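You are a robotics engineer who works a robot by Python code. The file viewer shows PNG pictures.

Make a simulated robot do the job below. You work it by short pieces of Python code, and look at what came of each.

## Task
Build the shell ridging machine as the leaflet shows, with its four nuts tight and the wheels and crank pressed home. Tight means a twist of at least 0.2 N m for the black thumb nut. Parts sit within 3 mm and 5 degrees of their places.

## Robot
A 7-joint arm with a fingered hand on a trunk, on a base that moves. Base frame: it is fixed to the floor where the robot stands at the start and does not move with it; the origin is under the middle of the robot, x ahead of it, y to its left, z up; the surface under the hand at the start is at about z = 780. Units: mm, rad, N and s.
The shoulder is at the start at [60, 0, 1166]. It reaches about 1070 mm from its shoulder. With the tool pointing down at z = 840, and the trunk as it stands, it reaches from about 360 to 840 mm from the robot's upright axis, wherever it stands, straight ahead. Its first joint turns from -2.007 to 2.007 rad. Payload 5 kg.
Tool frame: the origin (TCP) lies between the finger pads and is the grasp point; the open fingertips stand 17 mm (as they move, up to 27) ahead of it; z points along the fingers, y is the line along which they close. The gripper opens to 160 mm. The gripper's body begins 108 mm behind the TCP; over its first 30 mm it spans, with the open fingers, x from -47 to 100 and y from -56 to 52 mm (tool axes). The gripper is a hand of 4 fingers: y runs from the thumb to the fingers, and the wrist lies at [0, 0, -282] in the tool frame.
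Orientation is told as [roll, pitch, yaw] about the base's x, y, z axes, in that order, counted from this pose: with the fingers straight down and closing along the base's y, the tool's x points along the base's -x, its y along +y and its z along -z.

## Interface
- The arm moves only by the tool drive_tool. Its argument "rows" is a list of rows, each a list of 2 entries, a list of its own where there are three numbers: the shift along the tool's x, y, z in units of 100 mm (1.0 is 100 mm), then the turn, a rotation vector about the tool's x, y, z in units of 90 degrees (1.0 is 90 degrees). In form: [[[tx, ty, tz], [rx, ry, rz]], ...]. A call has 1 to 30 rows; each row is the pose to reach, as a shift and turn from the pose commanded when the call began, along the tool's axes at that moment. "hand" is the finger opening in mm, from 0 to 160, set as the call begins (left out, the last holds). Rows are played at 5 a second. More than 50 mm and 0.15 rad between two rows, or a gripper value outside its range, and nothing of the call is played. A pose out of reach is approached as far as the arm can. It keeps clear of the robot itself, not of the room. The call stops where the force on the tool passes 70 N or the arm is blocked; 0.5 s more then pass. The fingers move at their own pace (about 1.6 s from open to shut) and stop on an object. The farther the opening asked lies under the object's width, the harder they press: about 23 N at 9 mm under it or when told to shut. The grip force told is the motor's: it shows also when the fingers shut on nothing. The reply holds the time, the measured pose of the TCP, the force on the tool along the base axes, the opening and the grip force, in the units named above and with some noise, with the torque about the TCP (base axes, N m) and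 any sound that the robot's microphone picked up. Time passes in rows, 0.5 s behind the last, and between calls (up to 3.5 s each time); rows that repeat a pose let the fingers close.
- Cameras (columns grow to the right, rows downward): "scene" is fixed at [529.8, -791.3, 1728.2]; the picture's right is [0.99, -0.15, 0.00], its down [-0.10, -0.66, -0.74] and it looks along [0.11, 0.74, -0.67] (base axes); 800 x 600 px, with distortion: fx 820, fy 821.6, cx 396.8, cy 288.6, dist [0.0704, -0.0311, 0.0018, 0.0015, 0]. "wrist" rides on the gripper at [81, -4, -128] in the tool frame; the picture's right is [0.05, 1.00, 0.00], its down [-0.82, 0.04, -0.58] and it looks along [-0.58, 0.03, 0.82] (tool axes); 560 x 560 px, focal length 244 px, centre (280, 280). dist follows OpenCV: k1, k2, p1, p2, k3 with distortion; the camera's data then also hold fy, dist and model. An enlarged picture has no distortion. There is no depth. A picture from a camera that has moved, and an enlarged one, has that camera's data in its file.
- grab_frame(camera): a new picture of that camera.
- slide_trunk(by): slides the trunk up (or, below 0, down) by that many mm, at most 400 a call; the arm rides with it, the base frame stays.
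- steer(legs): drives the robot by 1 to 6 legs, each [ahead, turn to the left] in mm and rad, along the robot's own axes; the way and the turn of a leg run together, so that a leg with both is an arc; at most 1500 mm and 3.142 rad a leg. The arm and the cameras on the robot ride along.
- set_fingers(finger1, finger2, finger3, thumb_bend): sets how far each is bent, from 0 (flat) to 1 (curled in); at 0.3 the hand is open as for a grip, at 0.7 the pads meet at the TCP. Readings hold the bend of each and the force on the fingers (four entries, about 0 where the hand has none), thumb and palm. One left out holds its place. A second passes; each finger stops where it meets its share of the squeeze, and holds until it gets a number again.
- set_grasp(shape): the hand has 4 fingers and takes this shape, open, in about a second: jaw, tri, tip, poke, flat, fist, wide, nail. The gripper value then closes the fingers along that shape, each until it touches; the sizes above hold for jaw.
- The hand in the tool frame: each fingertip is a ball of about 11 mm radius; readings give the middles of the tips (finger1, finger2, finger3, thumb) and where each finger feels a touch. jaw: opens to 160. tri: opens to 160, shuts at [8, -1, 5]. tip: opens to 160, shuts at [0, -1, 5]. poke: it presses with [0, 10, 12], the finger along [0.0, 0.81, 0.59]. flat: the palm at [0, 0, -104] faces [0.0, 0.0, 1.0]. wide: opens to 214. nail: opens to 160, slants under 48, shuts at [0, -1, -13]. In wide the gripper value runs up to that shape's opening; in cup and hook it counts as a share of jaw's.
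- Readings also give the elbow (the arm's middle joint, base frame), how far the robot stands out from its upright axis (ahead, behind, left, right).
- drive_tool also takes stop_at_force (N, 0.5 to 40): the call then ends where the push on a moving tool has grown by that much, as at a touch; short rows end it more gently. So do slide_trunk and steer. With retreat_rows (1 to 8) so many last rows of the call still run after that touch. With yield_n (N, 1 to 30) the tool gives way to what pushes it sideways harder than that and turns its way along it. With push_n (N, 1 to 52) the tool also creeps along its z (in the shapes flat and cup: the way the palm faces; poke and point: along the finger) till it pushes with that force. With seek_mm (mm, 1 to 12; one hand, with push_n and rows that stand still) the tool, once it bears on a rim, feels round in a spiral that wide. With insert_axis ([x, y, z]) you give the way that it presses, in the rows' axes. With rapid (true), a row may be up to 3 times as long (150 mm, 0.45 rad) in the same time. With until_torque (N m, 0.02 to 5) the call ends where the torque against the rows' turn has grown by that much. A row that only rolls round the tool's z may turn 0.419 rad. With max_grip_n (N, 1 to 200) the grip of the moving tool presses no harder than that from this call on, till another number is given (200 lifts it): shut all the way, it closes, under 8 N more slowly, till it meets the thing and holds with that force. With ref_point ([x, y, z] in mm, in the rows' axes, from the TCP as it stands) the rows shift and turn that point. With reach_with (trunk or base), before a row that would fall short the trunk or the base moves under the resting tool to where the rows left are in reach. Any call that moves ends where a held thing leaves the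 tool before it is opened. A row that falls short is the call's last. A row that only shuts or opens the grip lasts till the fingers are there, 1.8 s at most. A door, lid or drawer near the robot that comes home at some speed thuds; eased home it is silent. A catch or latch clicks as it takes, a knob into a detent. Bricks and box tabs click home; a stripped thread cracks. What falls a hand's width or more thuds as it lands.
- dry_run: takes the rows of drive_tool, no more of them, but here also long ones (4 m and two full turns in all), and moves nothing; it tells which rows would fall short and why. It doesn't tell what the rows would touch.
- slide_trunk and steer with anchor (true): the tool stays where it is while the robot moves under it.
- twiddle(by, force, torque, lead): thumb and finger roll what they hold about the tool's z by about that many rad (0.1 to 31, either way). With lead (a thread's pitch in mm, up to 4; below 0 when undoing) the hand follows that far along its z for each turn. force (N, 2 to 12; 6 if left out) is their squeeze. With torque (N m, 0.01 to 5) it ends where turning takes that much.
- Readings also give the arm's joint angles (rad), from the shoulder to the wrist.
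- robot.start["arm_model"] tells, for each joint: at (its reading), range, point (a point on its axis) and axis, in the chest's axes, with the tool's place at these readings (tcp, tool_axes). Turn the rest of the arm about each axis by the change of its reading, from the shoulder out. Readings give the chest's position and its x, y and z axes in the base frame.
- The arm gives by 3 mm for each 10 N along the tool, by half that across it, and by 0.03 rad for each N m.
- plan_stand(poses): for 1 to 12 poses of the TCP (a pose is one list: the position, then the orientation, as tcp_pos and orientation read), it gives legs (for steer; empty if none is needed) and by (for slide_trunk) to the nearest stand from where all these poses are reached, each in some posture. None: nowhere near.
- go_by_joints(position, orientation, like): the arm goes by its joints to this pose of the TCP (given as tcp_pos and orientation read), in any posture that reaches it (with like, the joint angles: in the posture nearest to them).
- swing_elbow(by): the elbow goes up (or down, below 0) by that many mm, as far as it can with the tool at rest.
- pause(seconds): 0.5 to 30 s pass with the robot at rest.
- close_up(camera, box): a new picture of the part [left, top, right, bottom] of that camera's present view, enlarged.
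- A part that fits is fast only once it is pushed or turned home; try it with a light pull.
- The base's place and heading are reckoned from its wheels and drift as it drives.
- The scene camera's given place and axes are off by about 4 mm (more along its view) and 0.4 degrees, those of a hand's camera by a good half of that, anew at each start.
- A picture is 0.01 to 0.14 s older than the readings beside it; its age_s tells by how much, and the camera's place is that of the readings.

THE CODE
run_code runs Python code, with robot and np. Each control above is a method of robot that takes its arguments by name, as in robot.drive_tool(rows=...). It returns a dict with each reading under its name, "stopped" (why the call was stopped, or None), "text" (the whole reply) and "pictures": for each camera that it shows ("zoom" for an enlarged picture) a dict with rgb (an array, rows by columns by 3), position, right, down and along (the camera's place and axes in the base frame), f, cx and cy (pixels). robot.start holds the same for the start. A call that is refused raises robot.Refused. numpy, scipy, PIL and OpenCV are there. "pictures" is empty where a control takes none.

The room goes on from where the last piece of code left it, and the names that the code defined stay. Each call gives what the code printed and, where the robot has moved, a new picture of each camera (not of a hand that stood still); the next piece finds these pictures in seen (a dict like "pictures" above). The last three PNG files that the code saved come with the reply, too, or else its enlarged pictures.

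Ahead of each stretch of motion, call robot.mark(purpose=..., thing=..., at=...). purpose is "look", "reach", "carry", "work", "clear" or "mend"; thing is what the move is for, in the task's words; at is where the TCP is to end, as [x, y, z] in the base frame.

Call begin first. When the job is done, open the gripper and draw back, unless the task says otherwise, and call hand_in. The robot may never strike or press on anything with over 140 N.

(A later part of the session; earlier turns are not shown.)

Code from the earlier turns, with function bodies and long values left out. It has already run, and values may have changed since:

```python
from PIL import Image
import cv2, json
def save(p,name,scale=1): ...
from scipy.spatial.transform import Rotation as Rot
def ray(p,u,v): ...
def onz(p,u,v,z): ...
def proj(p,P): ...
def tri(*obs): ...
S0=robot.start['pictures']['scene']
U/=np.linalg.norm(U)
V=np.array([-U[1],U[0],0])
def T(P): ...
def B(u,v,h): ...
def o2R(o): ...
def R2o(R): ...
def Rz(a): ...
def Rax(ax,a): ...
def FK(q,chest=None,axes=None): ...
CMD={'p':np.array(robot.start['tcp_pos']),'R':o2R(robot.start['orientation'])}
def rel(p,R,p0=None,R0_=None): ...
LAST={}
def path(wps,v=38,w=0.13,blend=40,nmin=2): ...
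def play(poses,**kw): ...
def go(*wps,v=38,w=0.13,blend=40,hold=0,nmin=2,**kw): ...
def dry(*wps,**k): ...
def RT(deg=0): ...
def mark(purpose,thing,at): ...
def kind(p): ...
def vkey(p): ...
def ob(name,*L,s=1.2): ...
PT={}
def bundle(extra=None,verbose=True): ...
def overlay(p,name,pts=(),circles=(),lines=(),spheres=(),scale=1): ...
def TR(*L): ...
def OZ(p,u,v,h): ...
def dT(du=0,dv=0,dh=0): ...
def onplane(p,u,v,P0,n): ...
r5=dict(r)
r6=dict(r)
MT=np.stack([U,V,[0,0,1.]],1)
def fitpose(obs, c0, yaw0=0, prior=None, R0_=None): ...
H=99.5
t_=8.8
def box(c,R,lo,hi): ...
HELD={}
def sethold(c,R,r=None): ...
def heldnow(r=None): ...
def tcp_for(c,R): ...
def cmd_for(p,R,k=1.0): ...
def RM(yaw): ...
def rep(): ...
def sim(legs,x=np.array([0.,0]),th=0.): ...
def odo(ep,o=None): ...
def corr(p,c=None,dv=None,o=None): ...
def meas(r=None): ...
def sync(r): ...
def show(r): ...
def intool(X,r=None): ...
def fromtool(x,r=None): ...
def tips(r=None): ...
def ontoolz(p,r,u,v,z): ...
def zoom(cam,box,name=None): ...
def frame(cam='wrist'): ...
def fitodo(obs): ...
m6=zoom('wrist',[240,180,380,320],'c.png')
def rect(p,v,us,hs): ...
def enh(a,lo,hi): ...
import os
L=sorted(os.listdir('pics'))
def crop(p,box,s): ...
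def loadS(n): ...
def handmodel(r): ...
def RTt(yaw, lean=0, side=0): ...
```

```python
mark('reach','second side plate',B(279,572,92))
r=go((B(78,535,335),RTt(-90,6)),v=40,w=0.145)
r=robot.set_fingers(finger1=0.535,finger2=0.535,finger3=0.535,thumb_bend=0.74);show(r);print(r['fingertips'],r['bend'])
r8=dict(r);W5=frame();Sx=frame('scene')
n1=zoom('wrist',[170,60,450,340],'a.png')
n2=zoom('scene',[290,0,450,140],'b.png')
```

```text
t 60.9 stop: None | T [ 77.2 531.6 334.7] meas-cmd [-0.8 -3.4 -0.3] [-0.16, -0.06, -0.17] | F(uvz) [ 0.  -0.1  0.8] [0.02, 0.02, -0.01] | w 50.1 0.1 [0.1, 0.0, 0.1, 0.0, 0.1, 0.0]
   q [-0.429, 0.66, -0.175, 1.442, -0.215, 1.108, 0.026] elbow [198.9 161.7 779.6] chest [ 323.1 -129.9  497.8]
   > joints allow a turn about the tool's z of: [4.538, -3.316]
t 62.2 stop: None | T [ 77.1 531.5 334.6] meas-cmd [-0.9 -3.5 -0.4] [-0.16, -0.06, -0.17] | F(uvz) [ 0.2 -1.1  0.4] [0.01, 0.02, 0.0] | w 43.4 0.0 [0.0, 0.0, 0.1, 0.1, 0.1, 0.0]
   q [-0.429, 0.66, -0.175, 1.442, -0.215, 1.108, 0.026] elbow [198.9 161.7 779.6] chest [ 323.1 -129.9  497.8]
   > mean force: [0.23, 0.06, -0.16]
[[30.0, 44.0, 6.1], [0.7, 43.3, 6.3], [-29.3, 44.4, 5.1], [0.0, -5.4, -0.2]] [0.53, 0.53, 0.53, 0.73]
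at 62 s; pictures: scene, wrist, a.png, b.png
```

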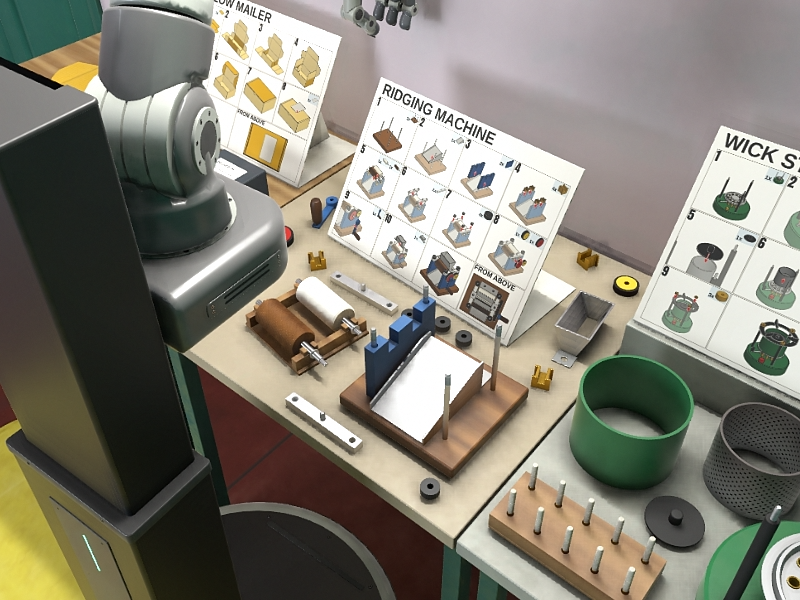

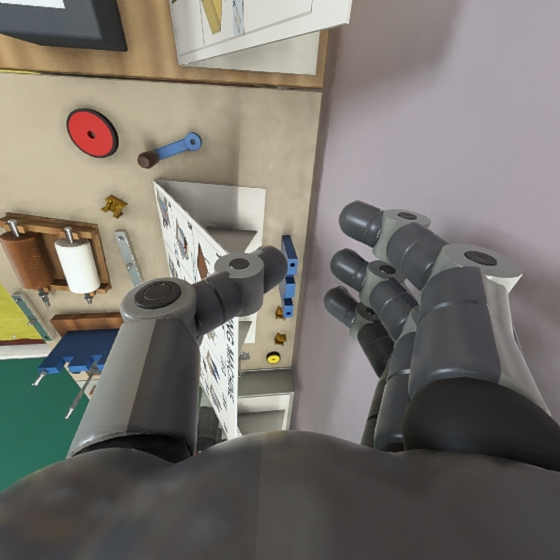

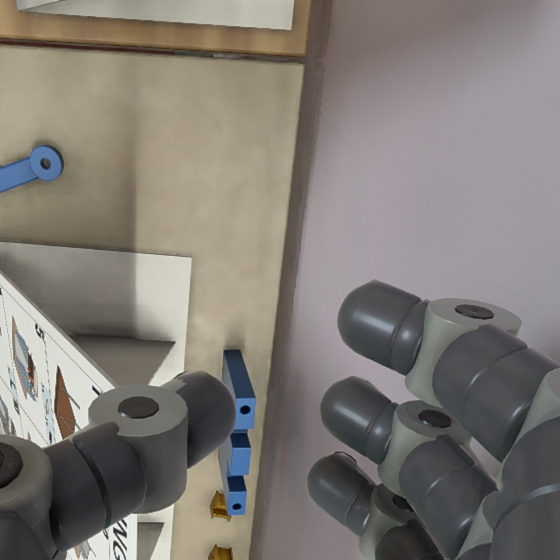

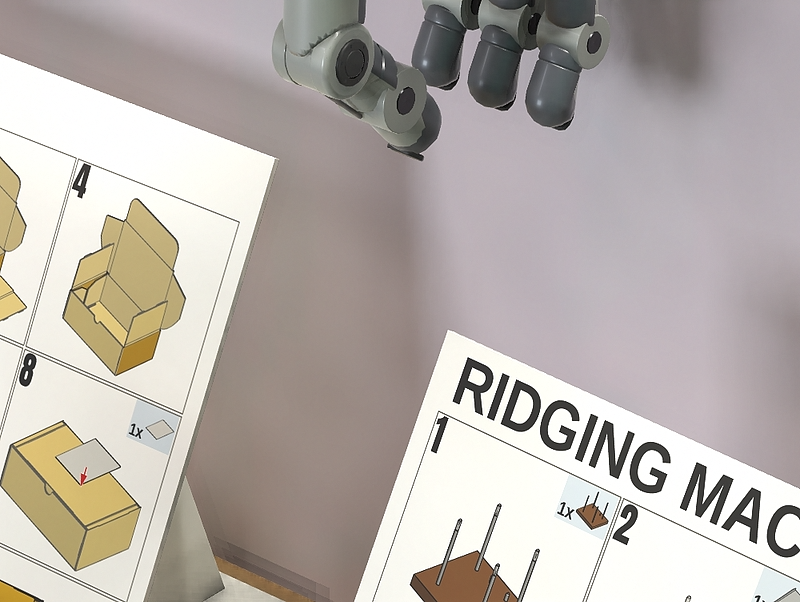

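```python
n3=zoom('wrist',[60,90,340,400]);save(n3,'b.png')
print('red',OZ(W5,91,134,11.5),PT['red'] is None or T(PT['red']),'hub',OZ(n1,46,163,11.6),T(PT['crankhub']))
print('plate',OZ(n1,245,410,97.3),OZ(n1,237,506,97.3),OZ(n1,223,350,-1.5),OZ(n1,241,350,-1.5))
print('table back',OZ(n1,303,65,-1.5),OZ(n1,275,340,-1.5),OZ(n1,250,555,-1.5),'foot',OZ(n1,191,257,0),'gusset',OZ(n1,175,341,0))
print('mailer corner',T(TR((W5,350,22),(n2,277,158))[0]),TR((W5,350,22),(n2,277,158))[1])
print('tips by scene',[ (proj(corr(n2),t)).round() for t in tips(r8)])
print('f1M',ontoolz(W5,r8,480,258,-52),'f1D',ontoolz(n1,r8,473,312,-16),'thM',ontoolz(W5,r8,152,294,-50))
us=np.arange(-200,200,1.5);hs=np.arange(400,0,-1.5)
Image.fromarray(np.vstack([np.hstack([enh(rect(p,v,us,hs),90,200) for v in (630,640,650,660)]) for p in (Sx,W5)])).save('a.png')
```

```text
red [ 44.1 282.5  11.5] [ 41.6 284.8  11.5] hub [ 48.  428.4  11.6] [ 45.1 430.4  11.6]
plate [224.1 587.6  97.3] [339.8 588.7  97.3] [212.6 578.3  -1.5] [212.6 597.1  -1.5]
table back [-24.1 626.9  -1.5] [201.3 631.8  -1.5] [529.3 634.4  -1.5] foot [119.7 543.6   0. ] gusset [202.1 528.8   0. ]
mailer corner [-44.6 573.9 265.1] [0.27, 0.27]
tips by scene [array([436.,  62.]), array([489.,  82.]), array([547.,  98.]), array([410., 119.])]
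f1M [ 40.6  68.6 -52. ] f1D [ 41.6  57.8 -16. ] thM [ 16.8 -50.7 -50. ]
at 62 s; pictures: b.png, a.png
```

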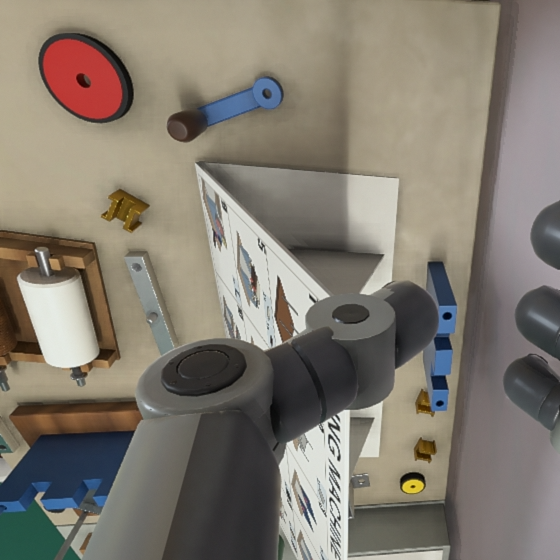

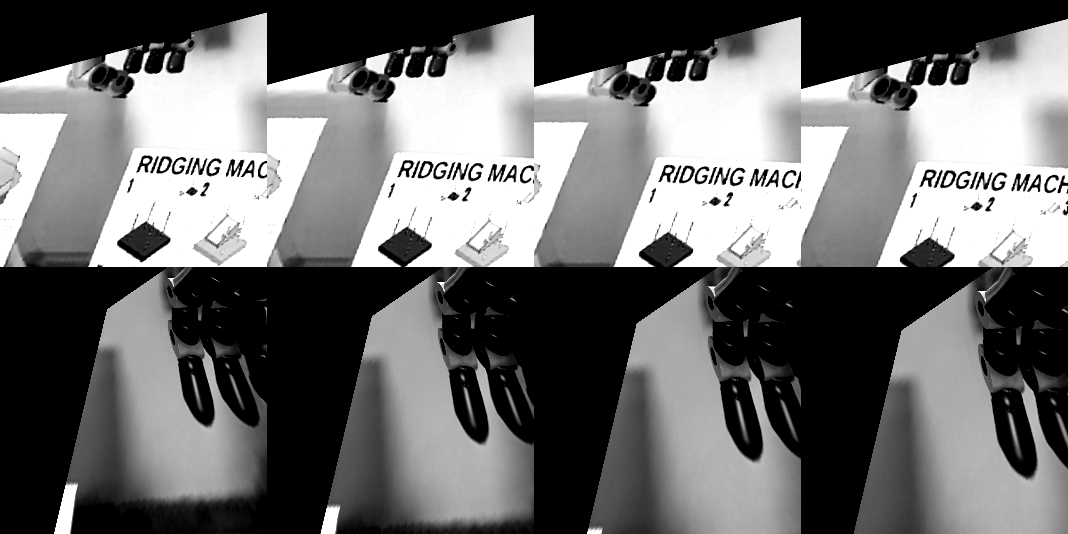

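```python
fitodo([('red',n3,83,80),('crankhub',n3,267,93),('barB1',n3,138,267),('yel',n3,413,484),('barBpin',n3,149,322)])
print('tcp',T(meas()[0]))
print('plate',OZ(n1,245,410,97.3),OZ(n1,237,506,97.3),OZ(n1,223,350,-1.5),OZ(n1,241,350,-1.5))
print('table back',OZ(n1,303,65,-1.5),OZ(n1,275,340,-1.5),OZ(n1,250,555,-1.5))
g0=OZ(n3,383,255,0);print('gusset foot',g0,'edge',T(onplane(n3,365,288,B(g0[0],g0[1],0),U)))
g0=OZ(n2,225,588,2);print('mailer gusset',g0,T(onplane(n2,225,588,B(g0[0],g0[1],0),U)),T(onplane(n2,186,478,B(g0[0],g0[1],0),U)))
print('leaf top',T(onplane(n3,349,545,B(300,497,0),V+0.058*U)))
for yf,M,D in [(17.5,(53,-48),(36.5,-10.3)),(44,(67,-52),(57,-16))]:
  for th in (8,10,12,14,16,18):
    s,c_=np.sin(np.radians(th)),np.cos(np.radians(th))
    f=lambda y,z:np.array([y*c_+z*s,y*s-z*c_])
    tcp=np.array([590+9+10.5+2.5,88])-f(yf,5.5)
    wall=max((tcp+f(*M))[0],(tcp+f(*D))[0])+11.5
    d=np.array([497,263])-tcp;al=-d[0]*s+d[1]*c_;pe=-d[0]*c_-d[1]*s
    print(yf,th,'tcp',tcp,'wall margin %.1f'%(642-wall),'edge along %.0f perp %.1f'%(al,pe))
```

```text
odo [-10.7   5.5   7.7] res [[ 0.3  0.3]
 [-0.1  0.2]
 [-1.1 -0.5]
 [ 1.   1.4]
 [ 0.3 -0.9]]
tcp [ 74.  534.  334.6]
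plate [221.  590.   97.3] [336.7 591.1  97.3] [209.5 580.7  -1.5] [209.5 599.6  -1.5]
table back [-27.2 629.4  -1.5] [198.2 634.3  -1.5] [526.3 636.7  -1.5]
gusset foot [200.5 530.3   0. ] edge [200.5 510.7  76.8]
mailer gusset [-128.4  605.5    2. ] [-128.4  605.5    2. ] [-128.4  584.4   73.2]
leaf top [328.7 495.3 264.1]
17.5 8 tcp [593.9  91. ] wall margin -9.2 edge along 184 perp 72.0
17.5 10 tcp [593.8  90.4] wall margin -7.2 edge along 187 perp 65.4
17.5 12 tcp [593.7  89.7] wall margin -5.1 edge along 190 perp 58.6
17.5 14 tcp [593.7  89.1] wall margin -3.0 edge along 192 perp 51.7
17.5 16 tcp [593.7  88.5] wall margin -0.9 edge along 194 perp 44.8
17.5 18 tcp [593.7  87.8] wall margin 1.3 edge along 196 perp 37.8
44 8 tcp [567.7  87.3] wall margin 3.7 edge along 184 perp 45.5
44 10 tcp [567.7  85.8] wall margin 5.8 edge along 187 perp 38.9
44 12 tcp [567.8  84.2] wall margin 8.0 edge along 190 perp 32.1
44 14 tcp [568.   82.7] wall margin 10.1 edge along 192 perp 25.2
44 16 tcp [568.2  81.2] wall margin 11.9 edge along 194 perp 18.3
44 18 tcp [568.5  79.6] wall margin 12.8 edge along 196 perp 11.3
at 62 s; pictures: none, as the robot has not moved
```

```python
r=go((B(279,575,300),RTt(-90,8)),v=35,hand=0,max_grip_n=5,hold=1)
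print(r['fingertips'])
r9=dict(r);W6=frame();Sx=frame('scene')
n4=zoom('wrist',[140,60,420,340],'a.png')
n5=zoom('scene',[380,0,520,140],'b.png')
us=np.arange(50,450,1.5);hs=np.arange(400,0,-1.5)
Image.fromarray(np.vstack([np.hstack([enh(rect(p,v,us,hs),90,200) for v in (635,640,645,650)]) for p in (Sx,W6)])).save('c.png')
```

```text
t 64.6 stop: None | T [280.6 572.8 300.4] meas-cmd [ 1.6 -2.2  0.4] [-0.15, 0.0, -0.01] | F(uvz) [0.2 0.8 0.5] [0.0, 0.04, -0.02] | w 1.9 0.0 [0.0, 0.0, 0.1, 0.0, 0.0, 0.0]
   q [-0.086, 0.665, -0.157, 1.532, -0.127, 0.948, -0.286] elbow [281.7 188.5 777.8] chest [ 323.2 -129.7  497.7]
   > joints allow a turn about the tool's z of: [4.712, -3.142]
[[30.2, 14.9, 5.7], [0.0, 12.7, 6.8], [-29.7, 17.7, 6.2], [0.1, -8.6, 4.3]]
at 65 s; pictures: scene, wrist, a.png, b.png, c.png
```

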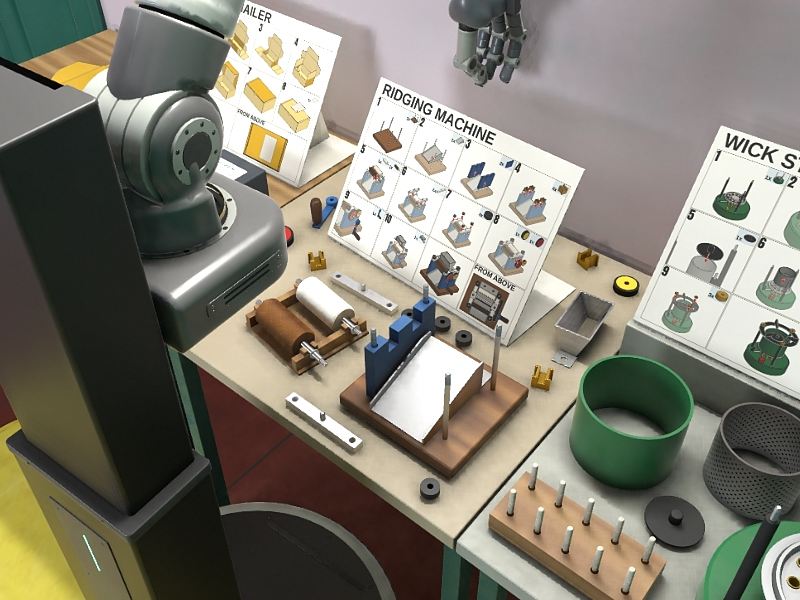

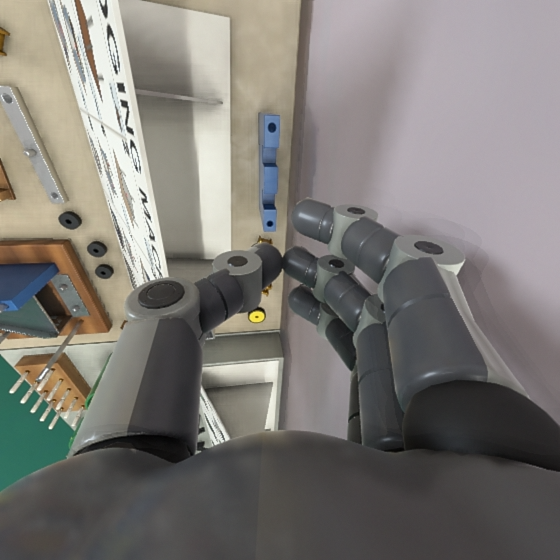

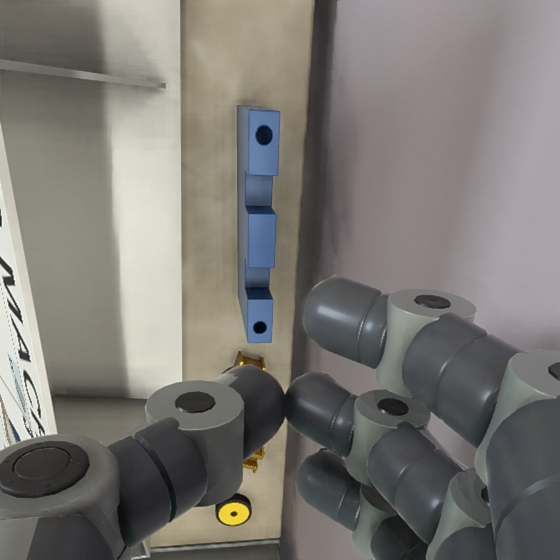

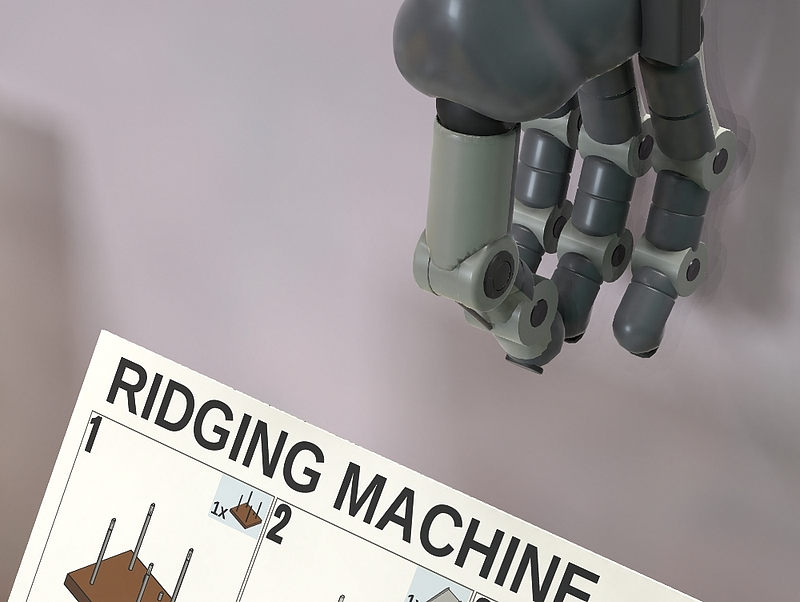

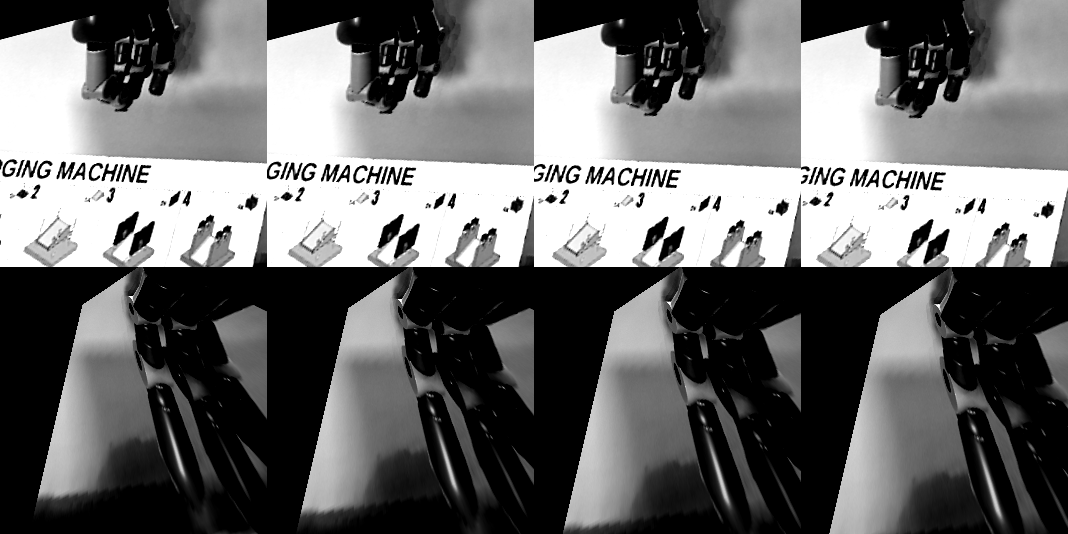

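```python
print('edge',OZ(W6,126,15,263.5),OZ(W6,141,150,263.5),OZ(W6,167,275,263.5),OZ(n4,5,170,263.5),OZ(n4,45,420,263.5))
print('plate',OZ(n4,264,135,97.3),OZ(n4,260,328,97.3),'yel',OZ(n4,234,514,10.1),'gusset',OZ(n4,165,86,2),OZ(n4,170,400,1))
print('scene tips',[proj(corr(n5),t).round() for t in tips(r9)])
r=go((B(279,580.5,285),RTt(-90,8)),(B(279,580.5,150),RTt(-90,8)),(B(279,571,122),RTt(-90,5.5)),v=7,blend=8,stop_at_force=3,max_grip_n=20)
print(r['fingertips'])
```

```text
edge [169.7 506.6 263.5] [222.4 499.1 263.5] [306.5 495.7 263.5] [219.9 500.5 263.5] [301.9 493.5 263.5]
plate [218.5 591.1  97.3] [335.6 592.3  97.3] yel [601.8 578.9  10.1] gusset [198.6 532.4   2. ] [450.5 516.6   1. ]
scene tips [array([502., 279.]), array([562., 307.]), array([632., 323.]), array([529., 328.])]
t 72.4 stop: None | T [280.  569.4 123.1] meas-cmd [ 1.  -1.6  1.1] [-0.06, 0.06, 0.1] | F(uvz) [-0.  -1.6 -0.6] [-0.06, 0.01, 0.0] | w 0.1 20.0 [0.1, 0.1, 0.0, 0.0, 0.0, 0.1]
   q [-0.049, 0.967, -0.105, 1.491, -0.03, 0.686, -0.227] elbow [285.4 261.7 688.5] chest [ 323.2 -129.7  497.7]
   > joints allow a turn about the tool's z of: [4.014, -3.316]
[[30.1, -1.2, 2.2], [-0.3, 12.7, 8.0], [-30.3, 0.4, 2.1], [-0.4, -5.3, 3.2]]
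at 72 s; pictures: scene, wrist
```

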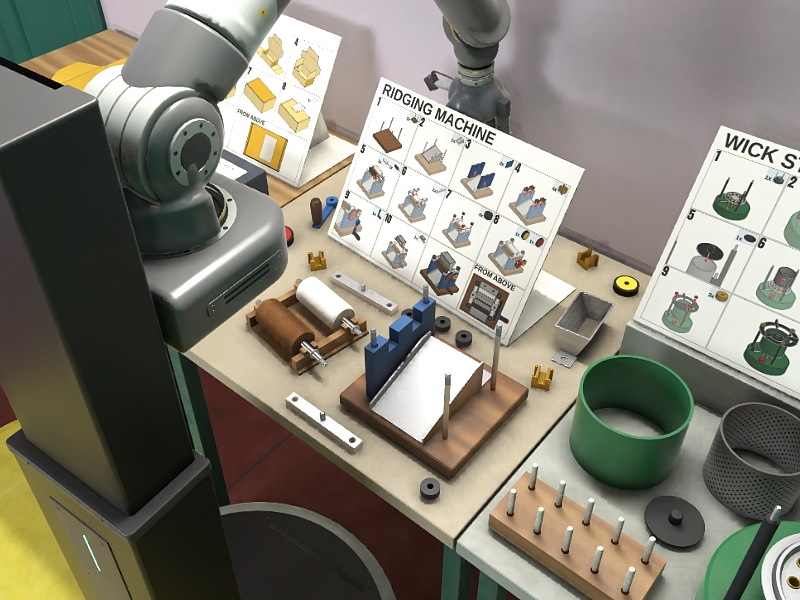

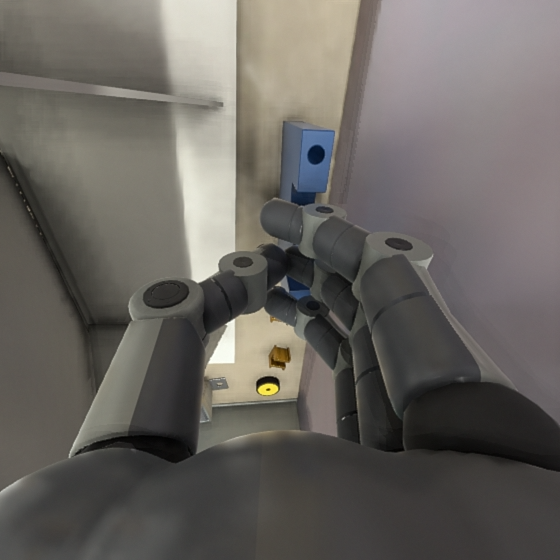

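```python
n6=zoom('wrist',[240,100,380,240])
print(OZ(frame(),316,154,97.3),OZ(frame(),334,130,97.3),OZ(frame(),301,129,97.3))
r=go((B(276.5,565,120),RTt(-89.4,5)),v=6,nmin=2)
r=robot.set_fingers(finger1=0.535,finger2=0.535,finger3=0.535,thumb_bend=0.74);show(r);print(r['fingertips'],[T(t) for t in tips()])
```

```text
[219.1 590.4  97.3] [207.2 598.8  97.3] [207.6 580.7  97.3]
t 75.8 stop: None | T [276.4 563.5 118.9] meas-cmd [-0.1 -1.5 -1.1] [-0.19, 0.11, -0.15] | F(uvz) [0.4 1.  0.5] [-0.06, 0.02, -0.02] | w 0.1 20.3 [0.0, 0.0, 0.0, 0.0, 0.0, 0.5]
   q [-0.051, 0.967, -0.101, 1.503, -0.031, 0.684, -0.23] elbow [283.4 259.1 684.3] chest [ 323.2 -129.7  497.8]
   > joints allow a turn about the tool's z of: [4.189, -3.316]
t 77.1 stop: None | T [276.4 563.5 118.9] meas-cmd [-0.1 -1.5 -1.1] [-0.19, 0.11, -0.15] | F(uvz) [-0.1  1.3  0.5] [-0.13, -0.01, 0.01] | w 25.6 0.9 [0.0, 0.0, 0.0, 0.0, 0.0, 0.6]
   q [-0.051, 0.967, -0.103, 1.503, -0.031, 0.684, -0.23] elbow [283.4 259.1 684.3] chest [ 323.2 -129.8  497.8]
   > mean force: [0.51, 0.38, 0.2]
[[29.5, 22.5, 4.8], [0.0, 31.6, 7.7], [-30.3, 25.0, 6.0], [0.2, -4.0, -0.4]] [array([246.7, 586.1, 116. ]), array([276.1, 595.6, 113.9]), array([306.4, 589.1, 115. ]), array([276.2, 559.5, 119. ])]
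at 77 s; pictures: scene, wrist, 144_zoom.png
```

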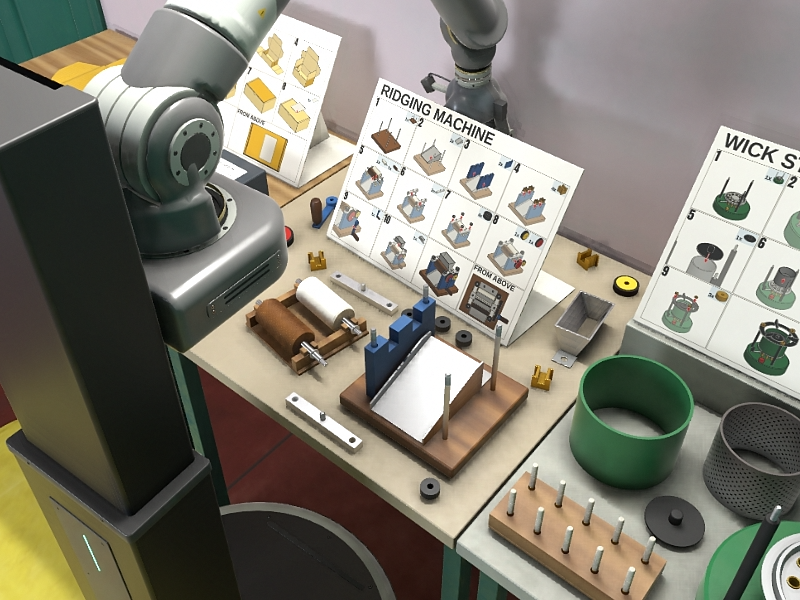

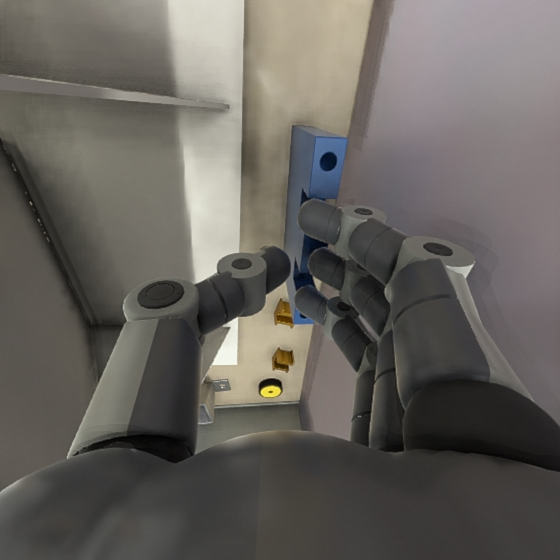

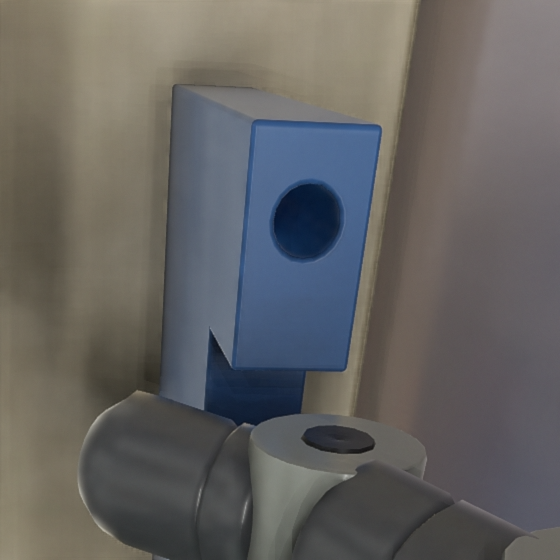

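```python
Wn=frame();save(Wn,'a.png')
a=zoom('scene',[320,60,600,360],'b.png')
for n,(u,v) in dict(footcorner=(237,365),gusset=(230,107)).items(): print(n,OZ(Wn,u,v,1))
print('before',OZ(n3,380,456,1),OZ(n4,165,86,1))
```

```text
footcorner [536.9 522.8   1. ]
gusset [198.9 530.6   1. ]
before [536.1 524.3   1. ] [198.6 532.3   1. ]
at 77 s; pictures: a.png, b.png
```

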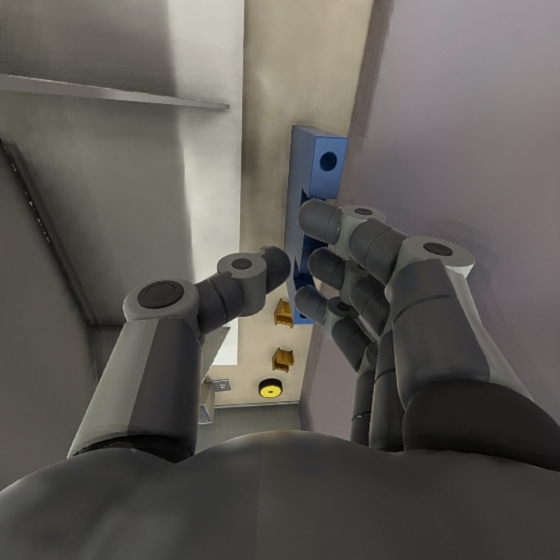

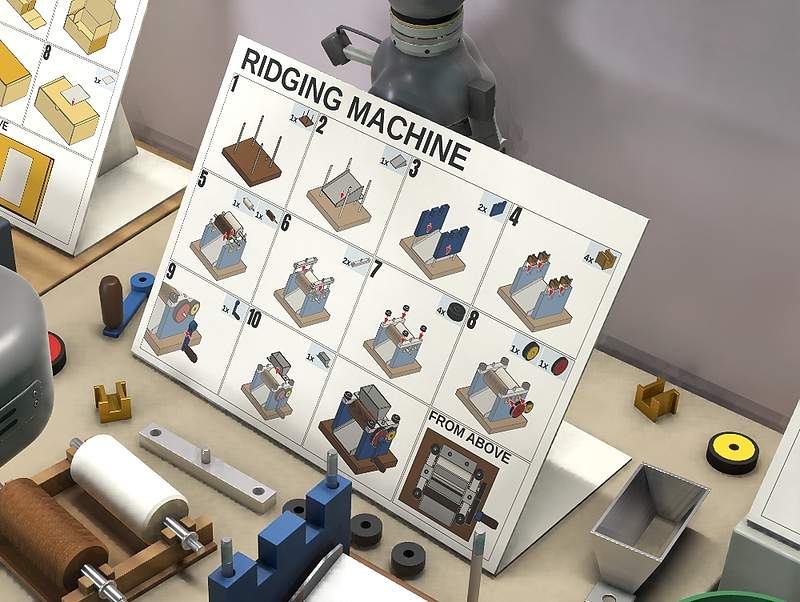

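```python
r=robot.set_fingers(finger1=0.535,finger2=0.535,finger3=0.535,thumb_bend=0.74);show(r);print(r['fingertips'],r['bend'],[T(t) for t in tips()])
Wn=frame()
print(OZ(Wn,328,161,97.3))
```

```text
t 78.0 stop: None | T [276.4 563.5 118.9] meas-cmd [-0.1 -1.5 -1.1] [-0.19, 0.11, -0.15] | F(uvz) [ 0.3 -0.1  0.4] [-0.07, 0.04, 0.0] | w 42.3 0.4 [0.0, 0.0, 0.1, 0.0, 0.0, 0.6]
   q [-0.051, 0.967, -0.103, 1.503, -0.031, 0.684, -0.23] elbow [283.4 259.1 684.3] chest [ 323.1 -129.8  497.8]
   > mean force: [0.51, 0.66, 0.27]
[[30.3, 43.7, 6.2], [-0.1, 43.9, 7.0], [-30.6, 43.8, 6.1], [0.2, -4.0, -0.4]] [0.53, 0.53, 0.53, 0.74] [array([245.7, 607.3, 116.4]), array([276.1, 607.8, 115.6]), array([306.6, 607.9, 116.5]), array([276.2, 559.5, 119. ])]
[219.7 591.1  97.3]
at 78 s; pictures: scene, wrist
```

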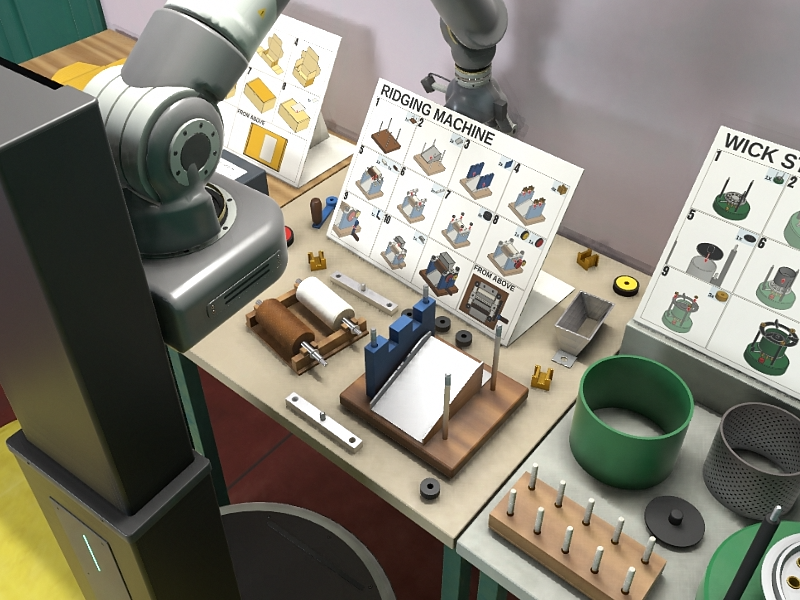

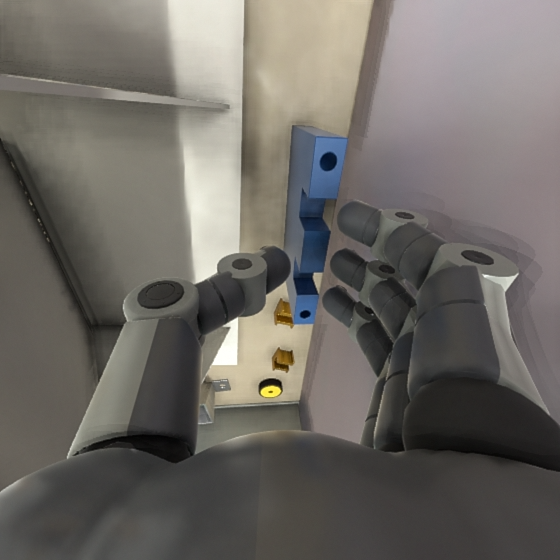

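```python
print(OZ(Wn,305,314,97.3))
r=go((B(277.5,569.8,111),RTt(-89.4,6.3)),(B(277.5,569.8,95),RTt(-89.4,6.5)),(B(277.5,569.6,71),RTt(-89.4,8)),v=5,blend=4,stop_at_force=3)
print([T(t) for t in tips()])
n6=zoom('wrist',[220,110,420,370],'a.png')
```

```text
[336.5 592.3  97.3]
t 81.1 stop: None | T [277.8 569.1  71.6] meas-cmd [ 0.3 -0.5  0.6] [-0.26, 0.02, -0.09] | F(uvz) [ 0.2 -0.3  0.9] [-0.01, -0.02, 0.02] | w 42.5 0.1 [0.0, 0.0, 0.0, 0.0, 0.1, 0.0]
   q [-0.04, 1.049, -0.086, 1.499, 0.014, 0.529, -0.195] elbow [286.3 275.2 653.9] chest [ 323.2 -129.8  497.7]
   > joints allow a turn about the tool's z of: [4.014, -3.491]
[array([247.1, 612.9,  71.3]), array([277.5, 613.5,  70.6]), array([308. , 613.6,  71.5]), array([277.7, 565. ,  71.5])]
at 81 s; pictures: scene, wrist, a.png
```

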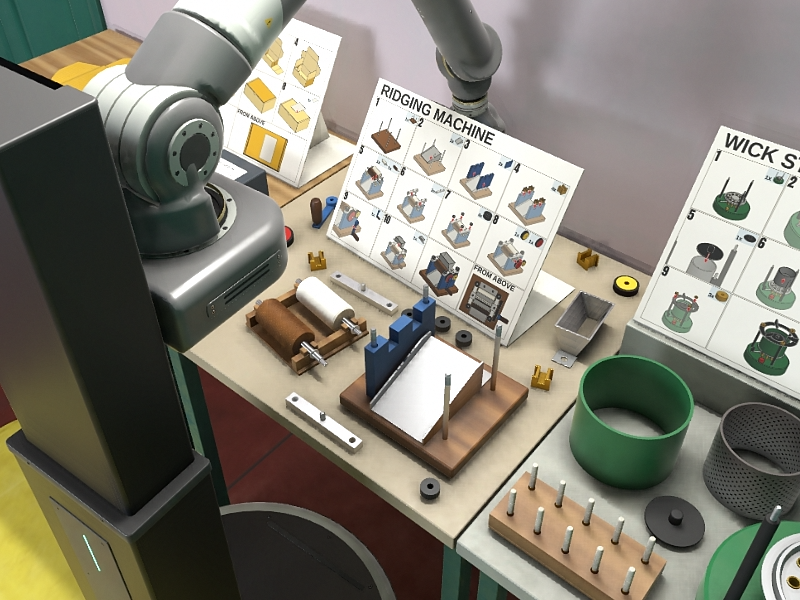

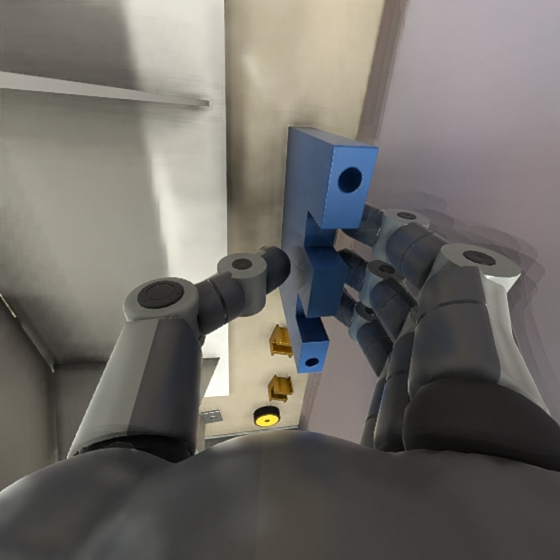

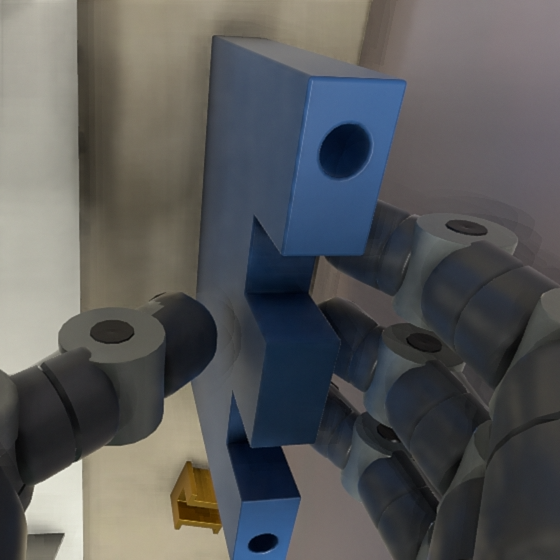

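```python
r=robot.set_fingers(finger1=0.59,finger2=0.59,finger3=0.59,thumb_bend=0.85);show(r);print(r['fingertips'],r['bend'],[T(t) for t in tips()])
n7=zoom('wrist',[220,110,420,390],'a.png')
```

```text
t 82.8 stop: None | T [276.4 569.5  70.2] meas-cmd [-1.1 -0.1 -0.8] [-0.44, 0.02, -0.03] | F(uvz) [-0.8  0.   0.1] [-0.08, -0.01, -0.02] | w 31.6 19.8 [7.3, 7.1, 6.6, 0.0, 19.1, 0.0]
   q [-0.042, 1.051, -0.087, 1.494, 0.01, 0.539, -0.195] elbow [286.3 275.2 653.9] chest [ 323.2 -129.4  497.7]
   > mean force: [0.03, 0.37, 0.02]
   > touch: [[29.9, 32.7, 4.0], [0.1, 33.3, 4.1], [-30.1, 33.2, 4.7], [0.8, 17.0, -5.1]]
[[29.4, 39.8, 6.8], [0.4, 40.0, 8.0], [-30.4, 40.1, 8.1], [-0.1, 8.2, -9.6]] [0.55, 0.55, 0.55, 0.8] [array([246.6, 609.6,  68.7]), array([275.6, 610.2,  67.5]), array([306.4, 610.6,  67.5]), array([276.4, 576.4,  80.8])]
at 83 s; pictures: scene, wrist, a.png
```

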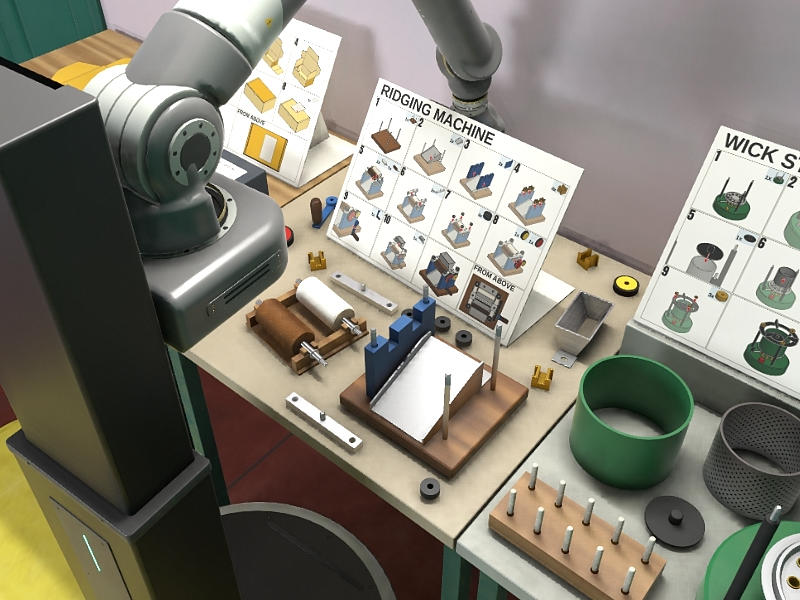

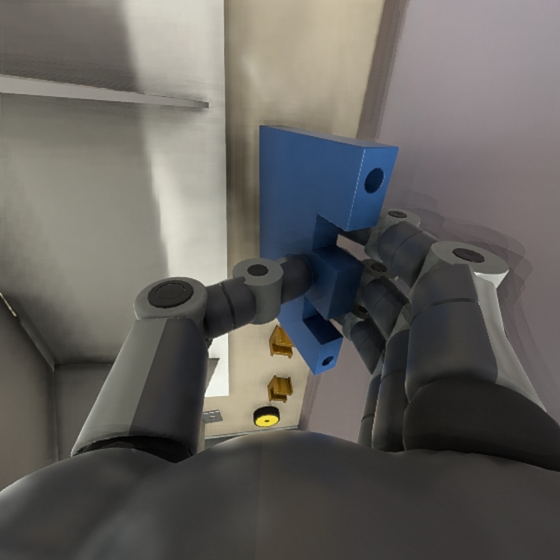

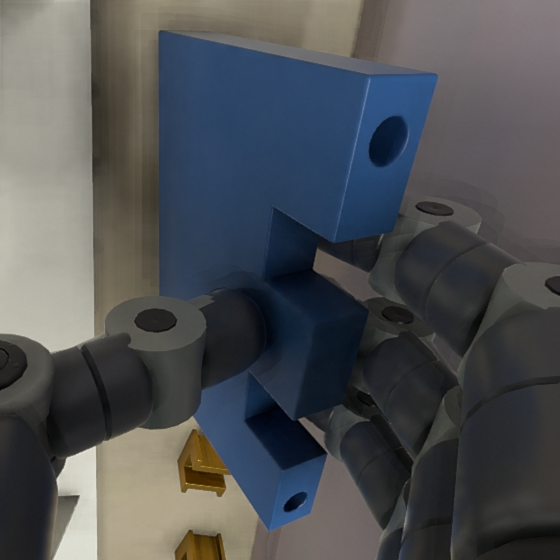

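```python
# model Y along the length (here +Y = +U), X across (+X = front)
O=[((t_,-70,0),n7,159,31),((t_,-70,H),n7,368,74),((-t_,-70,H),n7,438,74),((0,-58.25,H),n7,389,141),((t_,-38,H),n7,336,241),((t_,-38,H-24),n7,274,208),((0,58.25,H),n7,295,502),((t_,70,H),n7,273,528),((-t_,70,H),n7,309,513),((t_,16.2,H),n7,296,418),((t_,-16.2,H),n7,318,292)]
c,R=fitpose(O,B(278,572,2),R0_=Rax(U,np.radians(-17))@RM(-90))
sethold(c,R);print(HELD)
overlay(n7,'a.png',lines=box(c,R,(-t_,-70,0),(t_,70,H)))
def corners(p,Rt,lo=(-t_,-70,0),hi=(t_,70,H)):
    c=p+Rt@HELD['c'];R=Rt@HELD['R'];P=np.array([T(c+R@[x,y,z]) for x in (lo[0],hi[0]) for y in (lo[1],hi[1]) for z in (lo[2],hi[2])]);return P.min(0),P.max(0)
wp=[(B(279,569,92),RTt(-89.4,7)),(B(315,566.5,116),RTt(-90,4.5)),(B(470,562,135),RTt(-90,2)),(B(485,561,365),RTt(-90,2))]
for a in wp: print(corners(*a))
print('place pose',T(tcp_for(B(572,167,170),RM(180.6))[0]),MT.T@tcp_for(B(572,167,170),RM(180.6))[1])
print('place pose',T(tcp_for(B(572,167,170),RM(0.6))[0]),MT.T@tcp_for(B(572,167,170),RM(0.6))[1])
```

```text
fit [277.7 571.2   3.2] rot about U,V,Z deg [-1.88, -0.23, 0.89] res [ 1.1  2.8  0.6  0.8  1.9  4.4  2.7  3.1  2.8  0.7 30.9]
{'c': array([-1.3, -7.2, 66.6]), 'R': array([[-0. , -1. ,  0. ],
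       [-0.9,  0. ,  0.4],
       [-0.4, -0. , -0.9]])}
(array([209.3, 560.6,  21.8]), array([350.5, 612.5, 122. ]))
(array([245.8, 556. ,  45.5]), array([386.3, 610.3, 144.7]))
(array([400.8, 548.7,  64.4]), array([541.3, 606.7, 162.5]))
(array([415.8, 547.7, 294.4]), array([556.3, 605.7, 392.5]))
place pose [548.8 167.9 232.9] [[-0.   0.9  0.4]
 [ 1.   0.   0. ]
 [ 0.   0.4 -0.9]]
place pose [595.2 166.1 232.9] [[ 0.  -0.9 -0.4]
 [-1.  -0.  -0. ]
 [ 0.   0.4 -0.9]]
at 83 s; pictures: a.png
```

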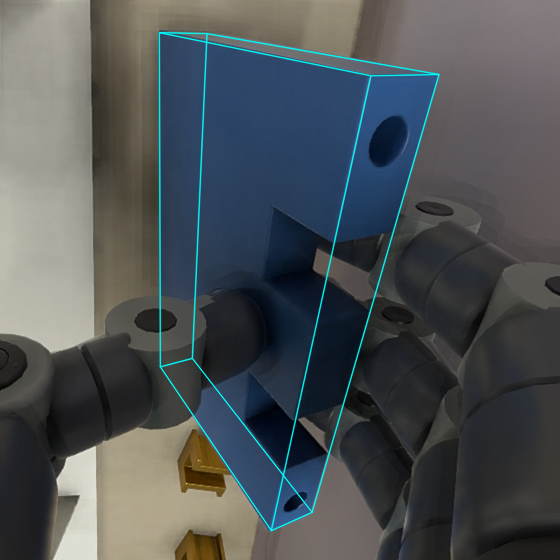

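```python
mark('carry','second side plate',B(595,166,87))
r=go(*wp[:2],v=6,blend=15,stop_at_force=10)
print(r['fingertips'])
if not r['stopped']:
    r=go(*wp[2:],v=18,blend=25)
    print(r['fingertips'])
```

```text
t 86.8 stop: None | T [315.3 564.1 115.8] meas-cmd [ 0.3 -2.4 -0.2] [-0.15, 0.17, 0.05] | F(uvz) [-1.   0.9 -5.8] [-0.08, -0.02, -0.04] | w 31.6 20.0 [7.5, 7.0, 6.7, 0.0, 19.1, 0.0]
   q [0.003, 0.976, -0.112, 1.491, -0.01, 0.702, -0.309] elbow [302.8 262.6 680. ] chest [ 322.9 -130.5  496.3]
   > touch: [[29.4, 31.8, 4.1], [0.1, 33.1, 4.4], [-30.3, 32.8, 3.5], [0.7, 16.6, -3.4]]
   > joints allow a turn about the tool's z of: [4.189, -3.316]
[[29.4, 39.8, 6.8], [0.4, 40.0, 8.0], [-30.4, 40.1, 8.1], [-0.1, 8.2, -9.6]]
t 91.9 stop: None | T [484.9 560.  365.6] meas-cmd [-0.1 -1.   0.6] [0.12, 0.11, 0.28] | F(uvz) [-0.5 -0.4 -6. ] [-0.12, -0.0, 0.04] | w 31.6 20.1 [7.5, 6.8, 6.8, 0.0, 19.0, 0.1]
   q [0.257, 0.681, -0.143, 1.309, -0.253, 1.318, -0.716] elbow [376.1 188.4 771.2] chest [ 322.9 -130.6  496.3]
   > touch: [[30.6, 31.8, 3.7], [-0.1, 32.6, 4.4], [-28.8, 33.1, 4.4], [1.4, 16.1, -3.6]]
   > joints allow a turn about the tool's z of: [5.061, -2.618]
[[29.4, 39.8, 6.8], [0.4, 40.0, 8.0], [-30.4, 40.1, 8.1], [-0.1, 8.2, -9.6]]
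at 92 s; pictures: scene, wrist
```

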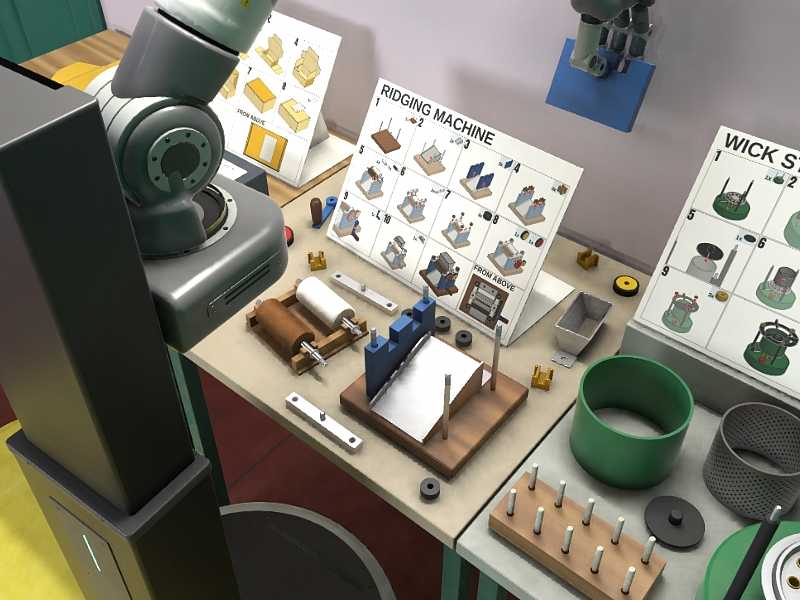

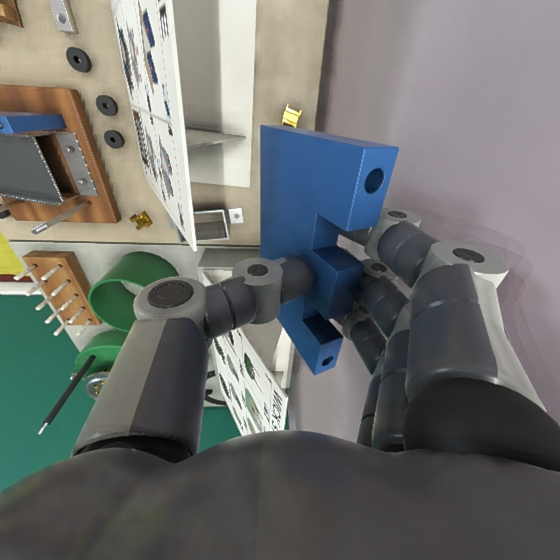

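```python
r10=dict(LAST)
b4=zoom('wrist',[245,70,339,164],'c.png')
b5=zoom('wrist',[50,20,260,250])
pf,Rf=tcp_for(B(572,167.2,168),RM(0.5))
Rm=Rot.from_rotvec(0.55*Rot.from_matrix(Rf@CMD['R'].T).as_rotvec()).as_matrix()@CMD['R']
wp=[(B(500,500,368),RTt(-85,4)),(B(560,350,335),Rm),(pf+[0,0,28],Rf),(pf,None)]
dry(*wp,v=38,w=0.14,blend=50)
r=go(*wp,v=38,w=0.14,blend=50,hold=1);rep()
r11=dict(r)
s1=zoom('scene',[425,255,545,395],'a.png')
s2=zoom('wrist',[120,60,440,390],'b.png')
```

```text
16 every row is in reach

t 95.5 stop: None | T [595.4 165.7 229.2] meas-cmd [ 0.1 -0.5 -1.7] [0.14, -0.15, 0.05] | F(uvz) [ 0.2 -0.1 -5. ] [-0.01, -0.1, 0.02] | w 31.6 21.3 [7.3, 7.0, 6.7, 0.1, 21.1, 0.0]
   q [1.37, 0.593, 0.307, 2.037, -0.204, 1.084, -2.943] elbow [556.6  -0.8 795.8] chest [ 323.7 -130.7  497.9]
   > touch: [[30.3, 31.4, 3.9], [0.0, 32.8, 4.2], [-30.6, 32.6, 4.6], [1.1, 16.4, -2.8]]
   > joints allow a turn about the tool's z of: [6.283, -0.524]
held [572.3 166.8 166.3] [0.14, -0.15, 0.55]
at 96 s; pictures: scene, wrist, c.png, a.png, b.png
```

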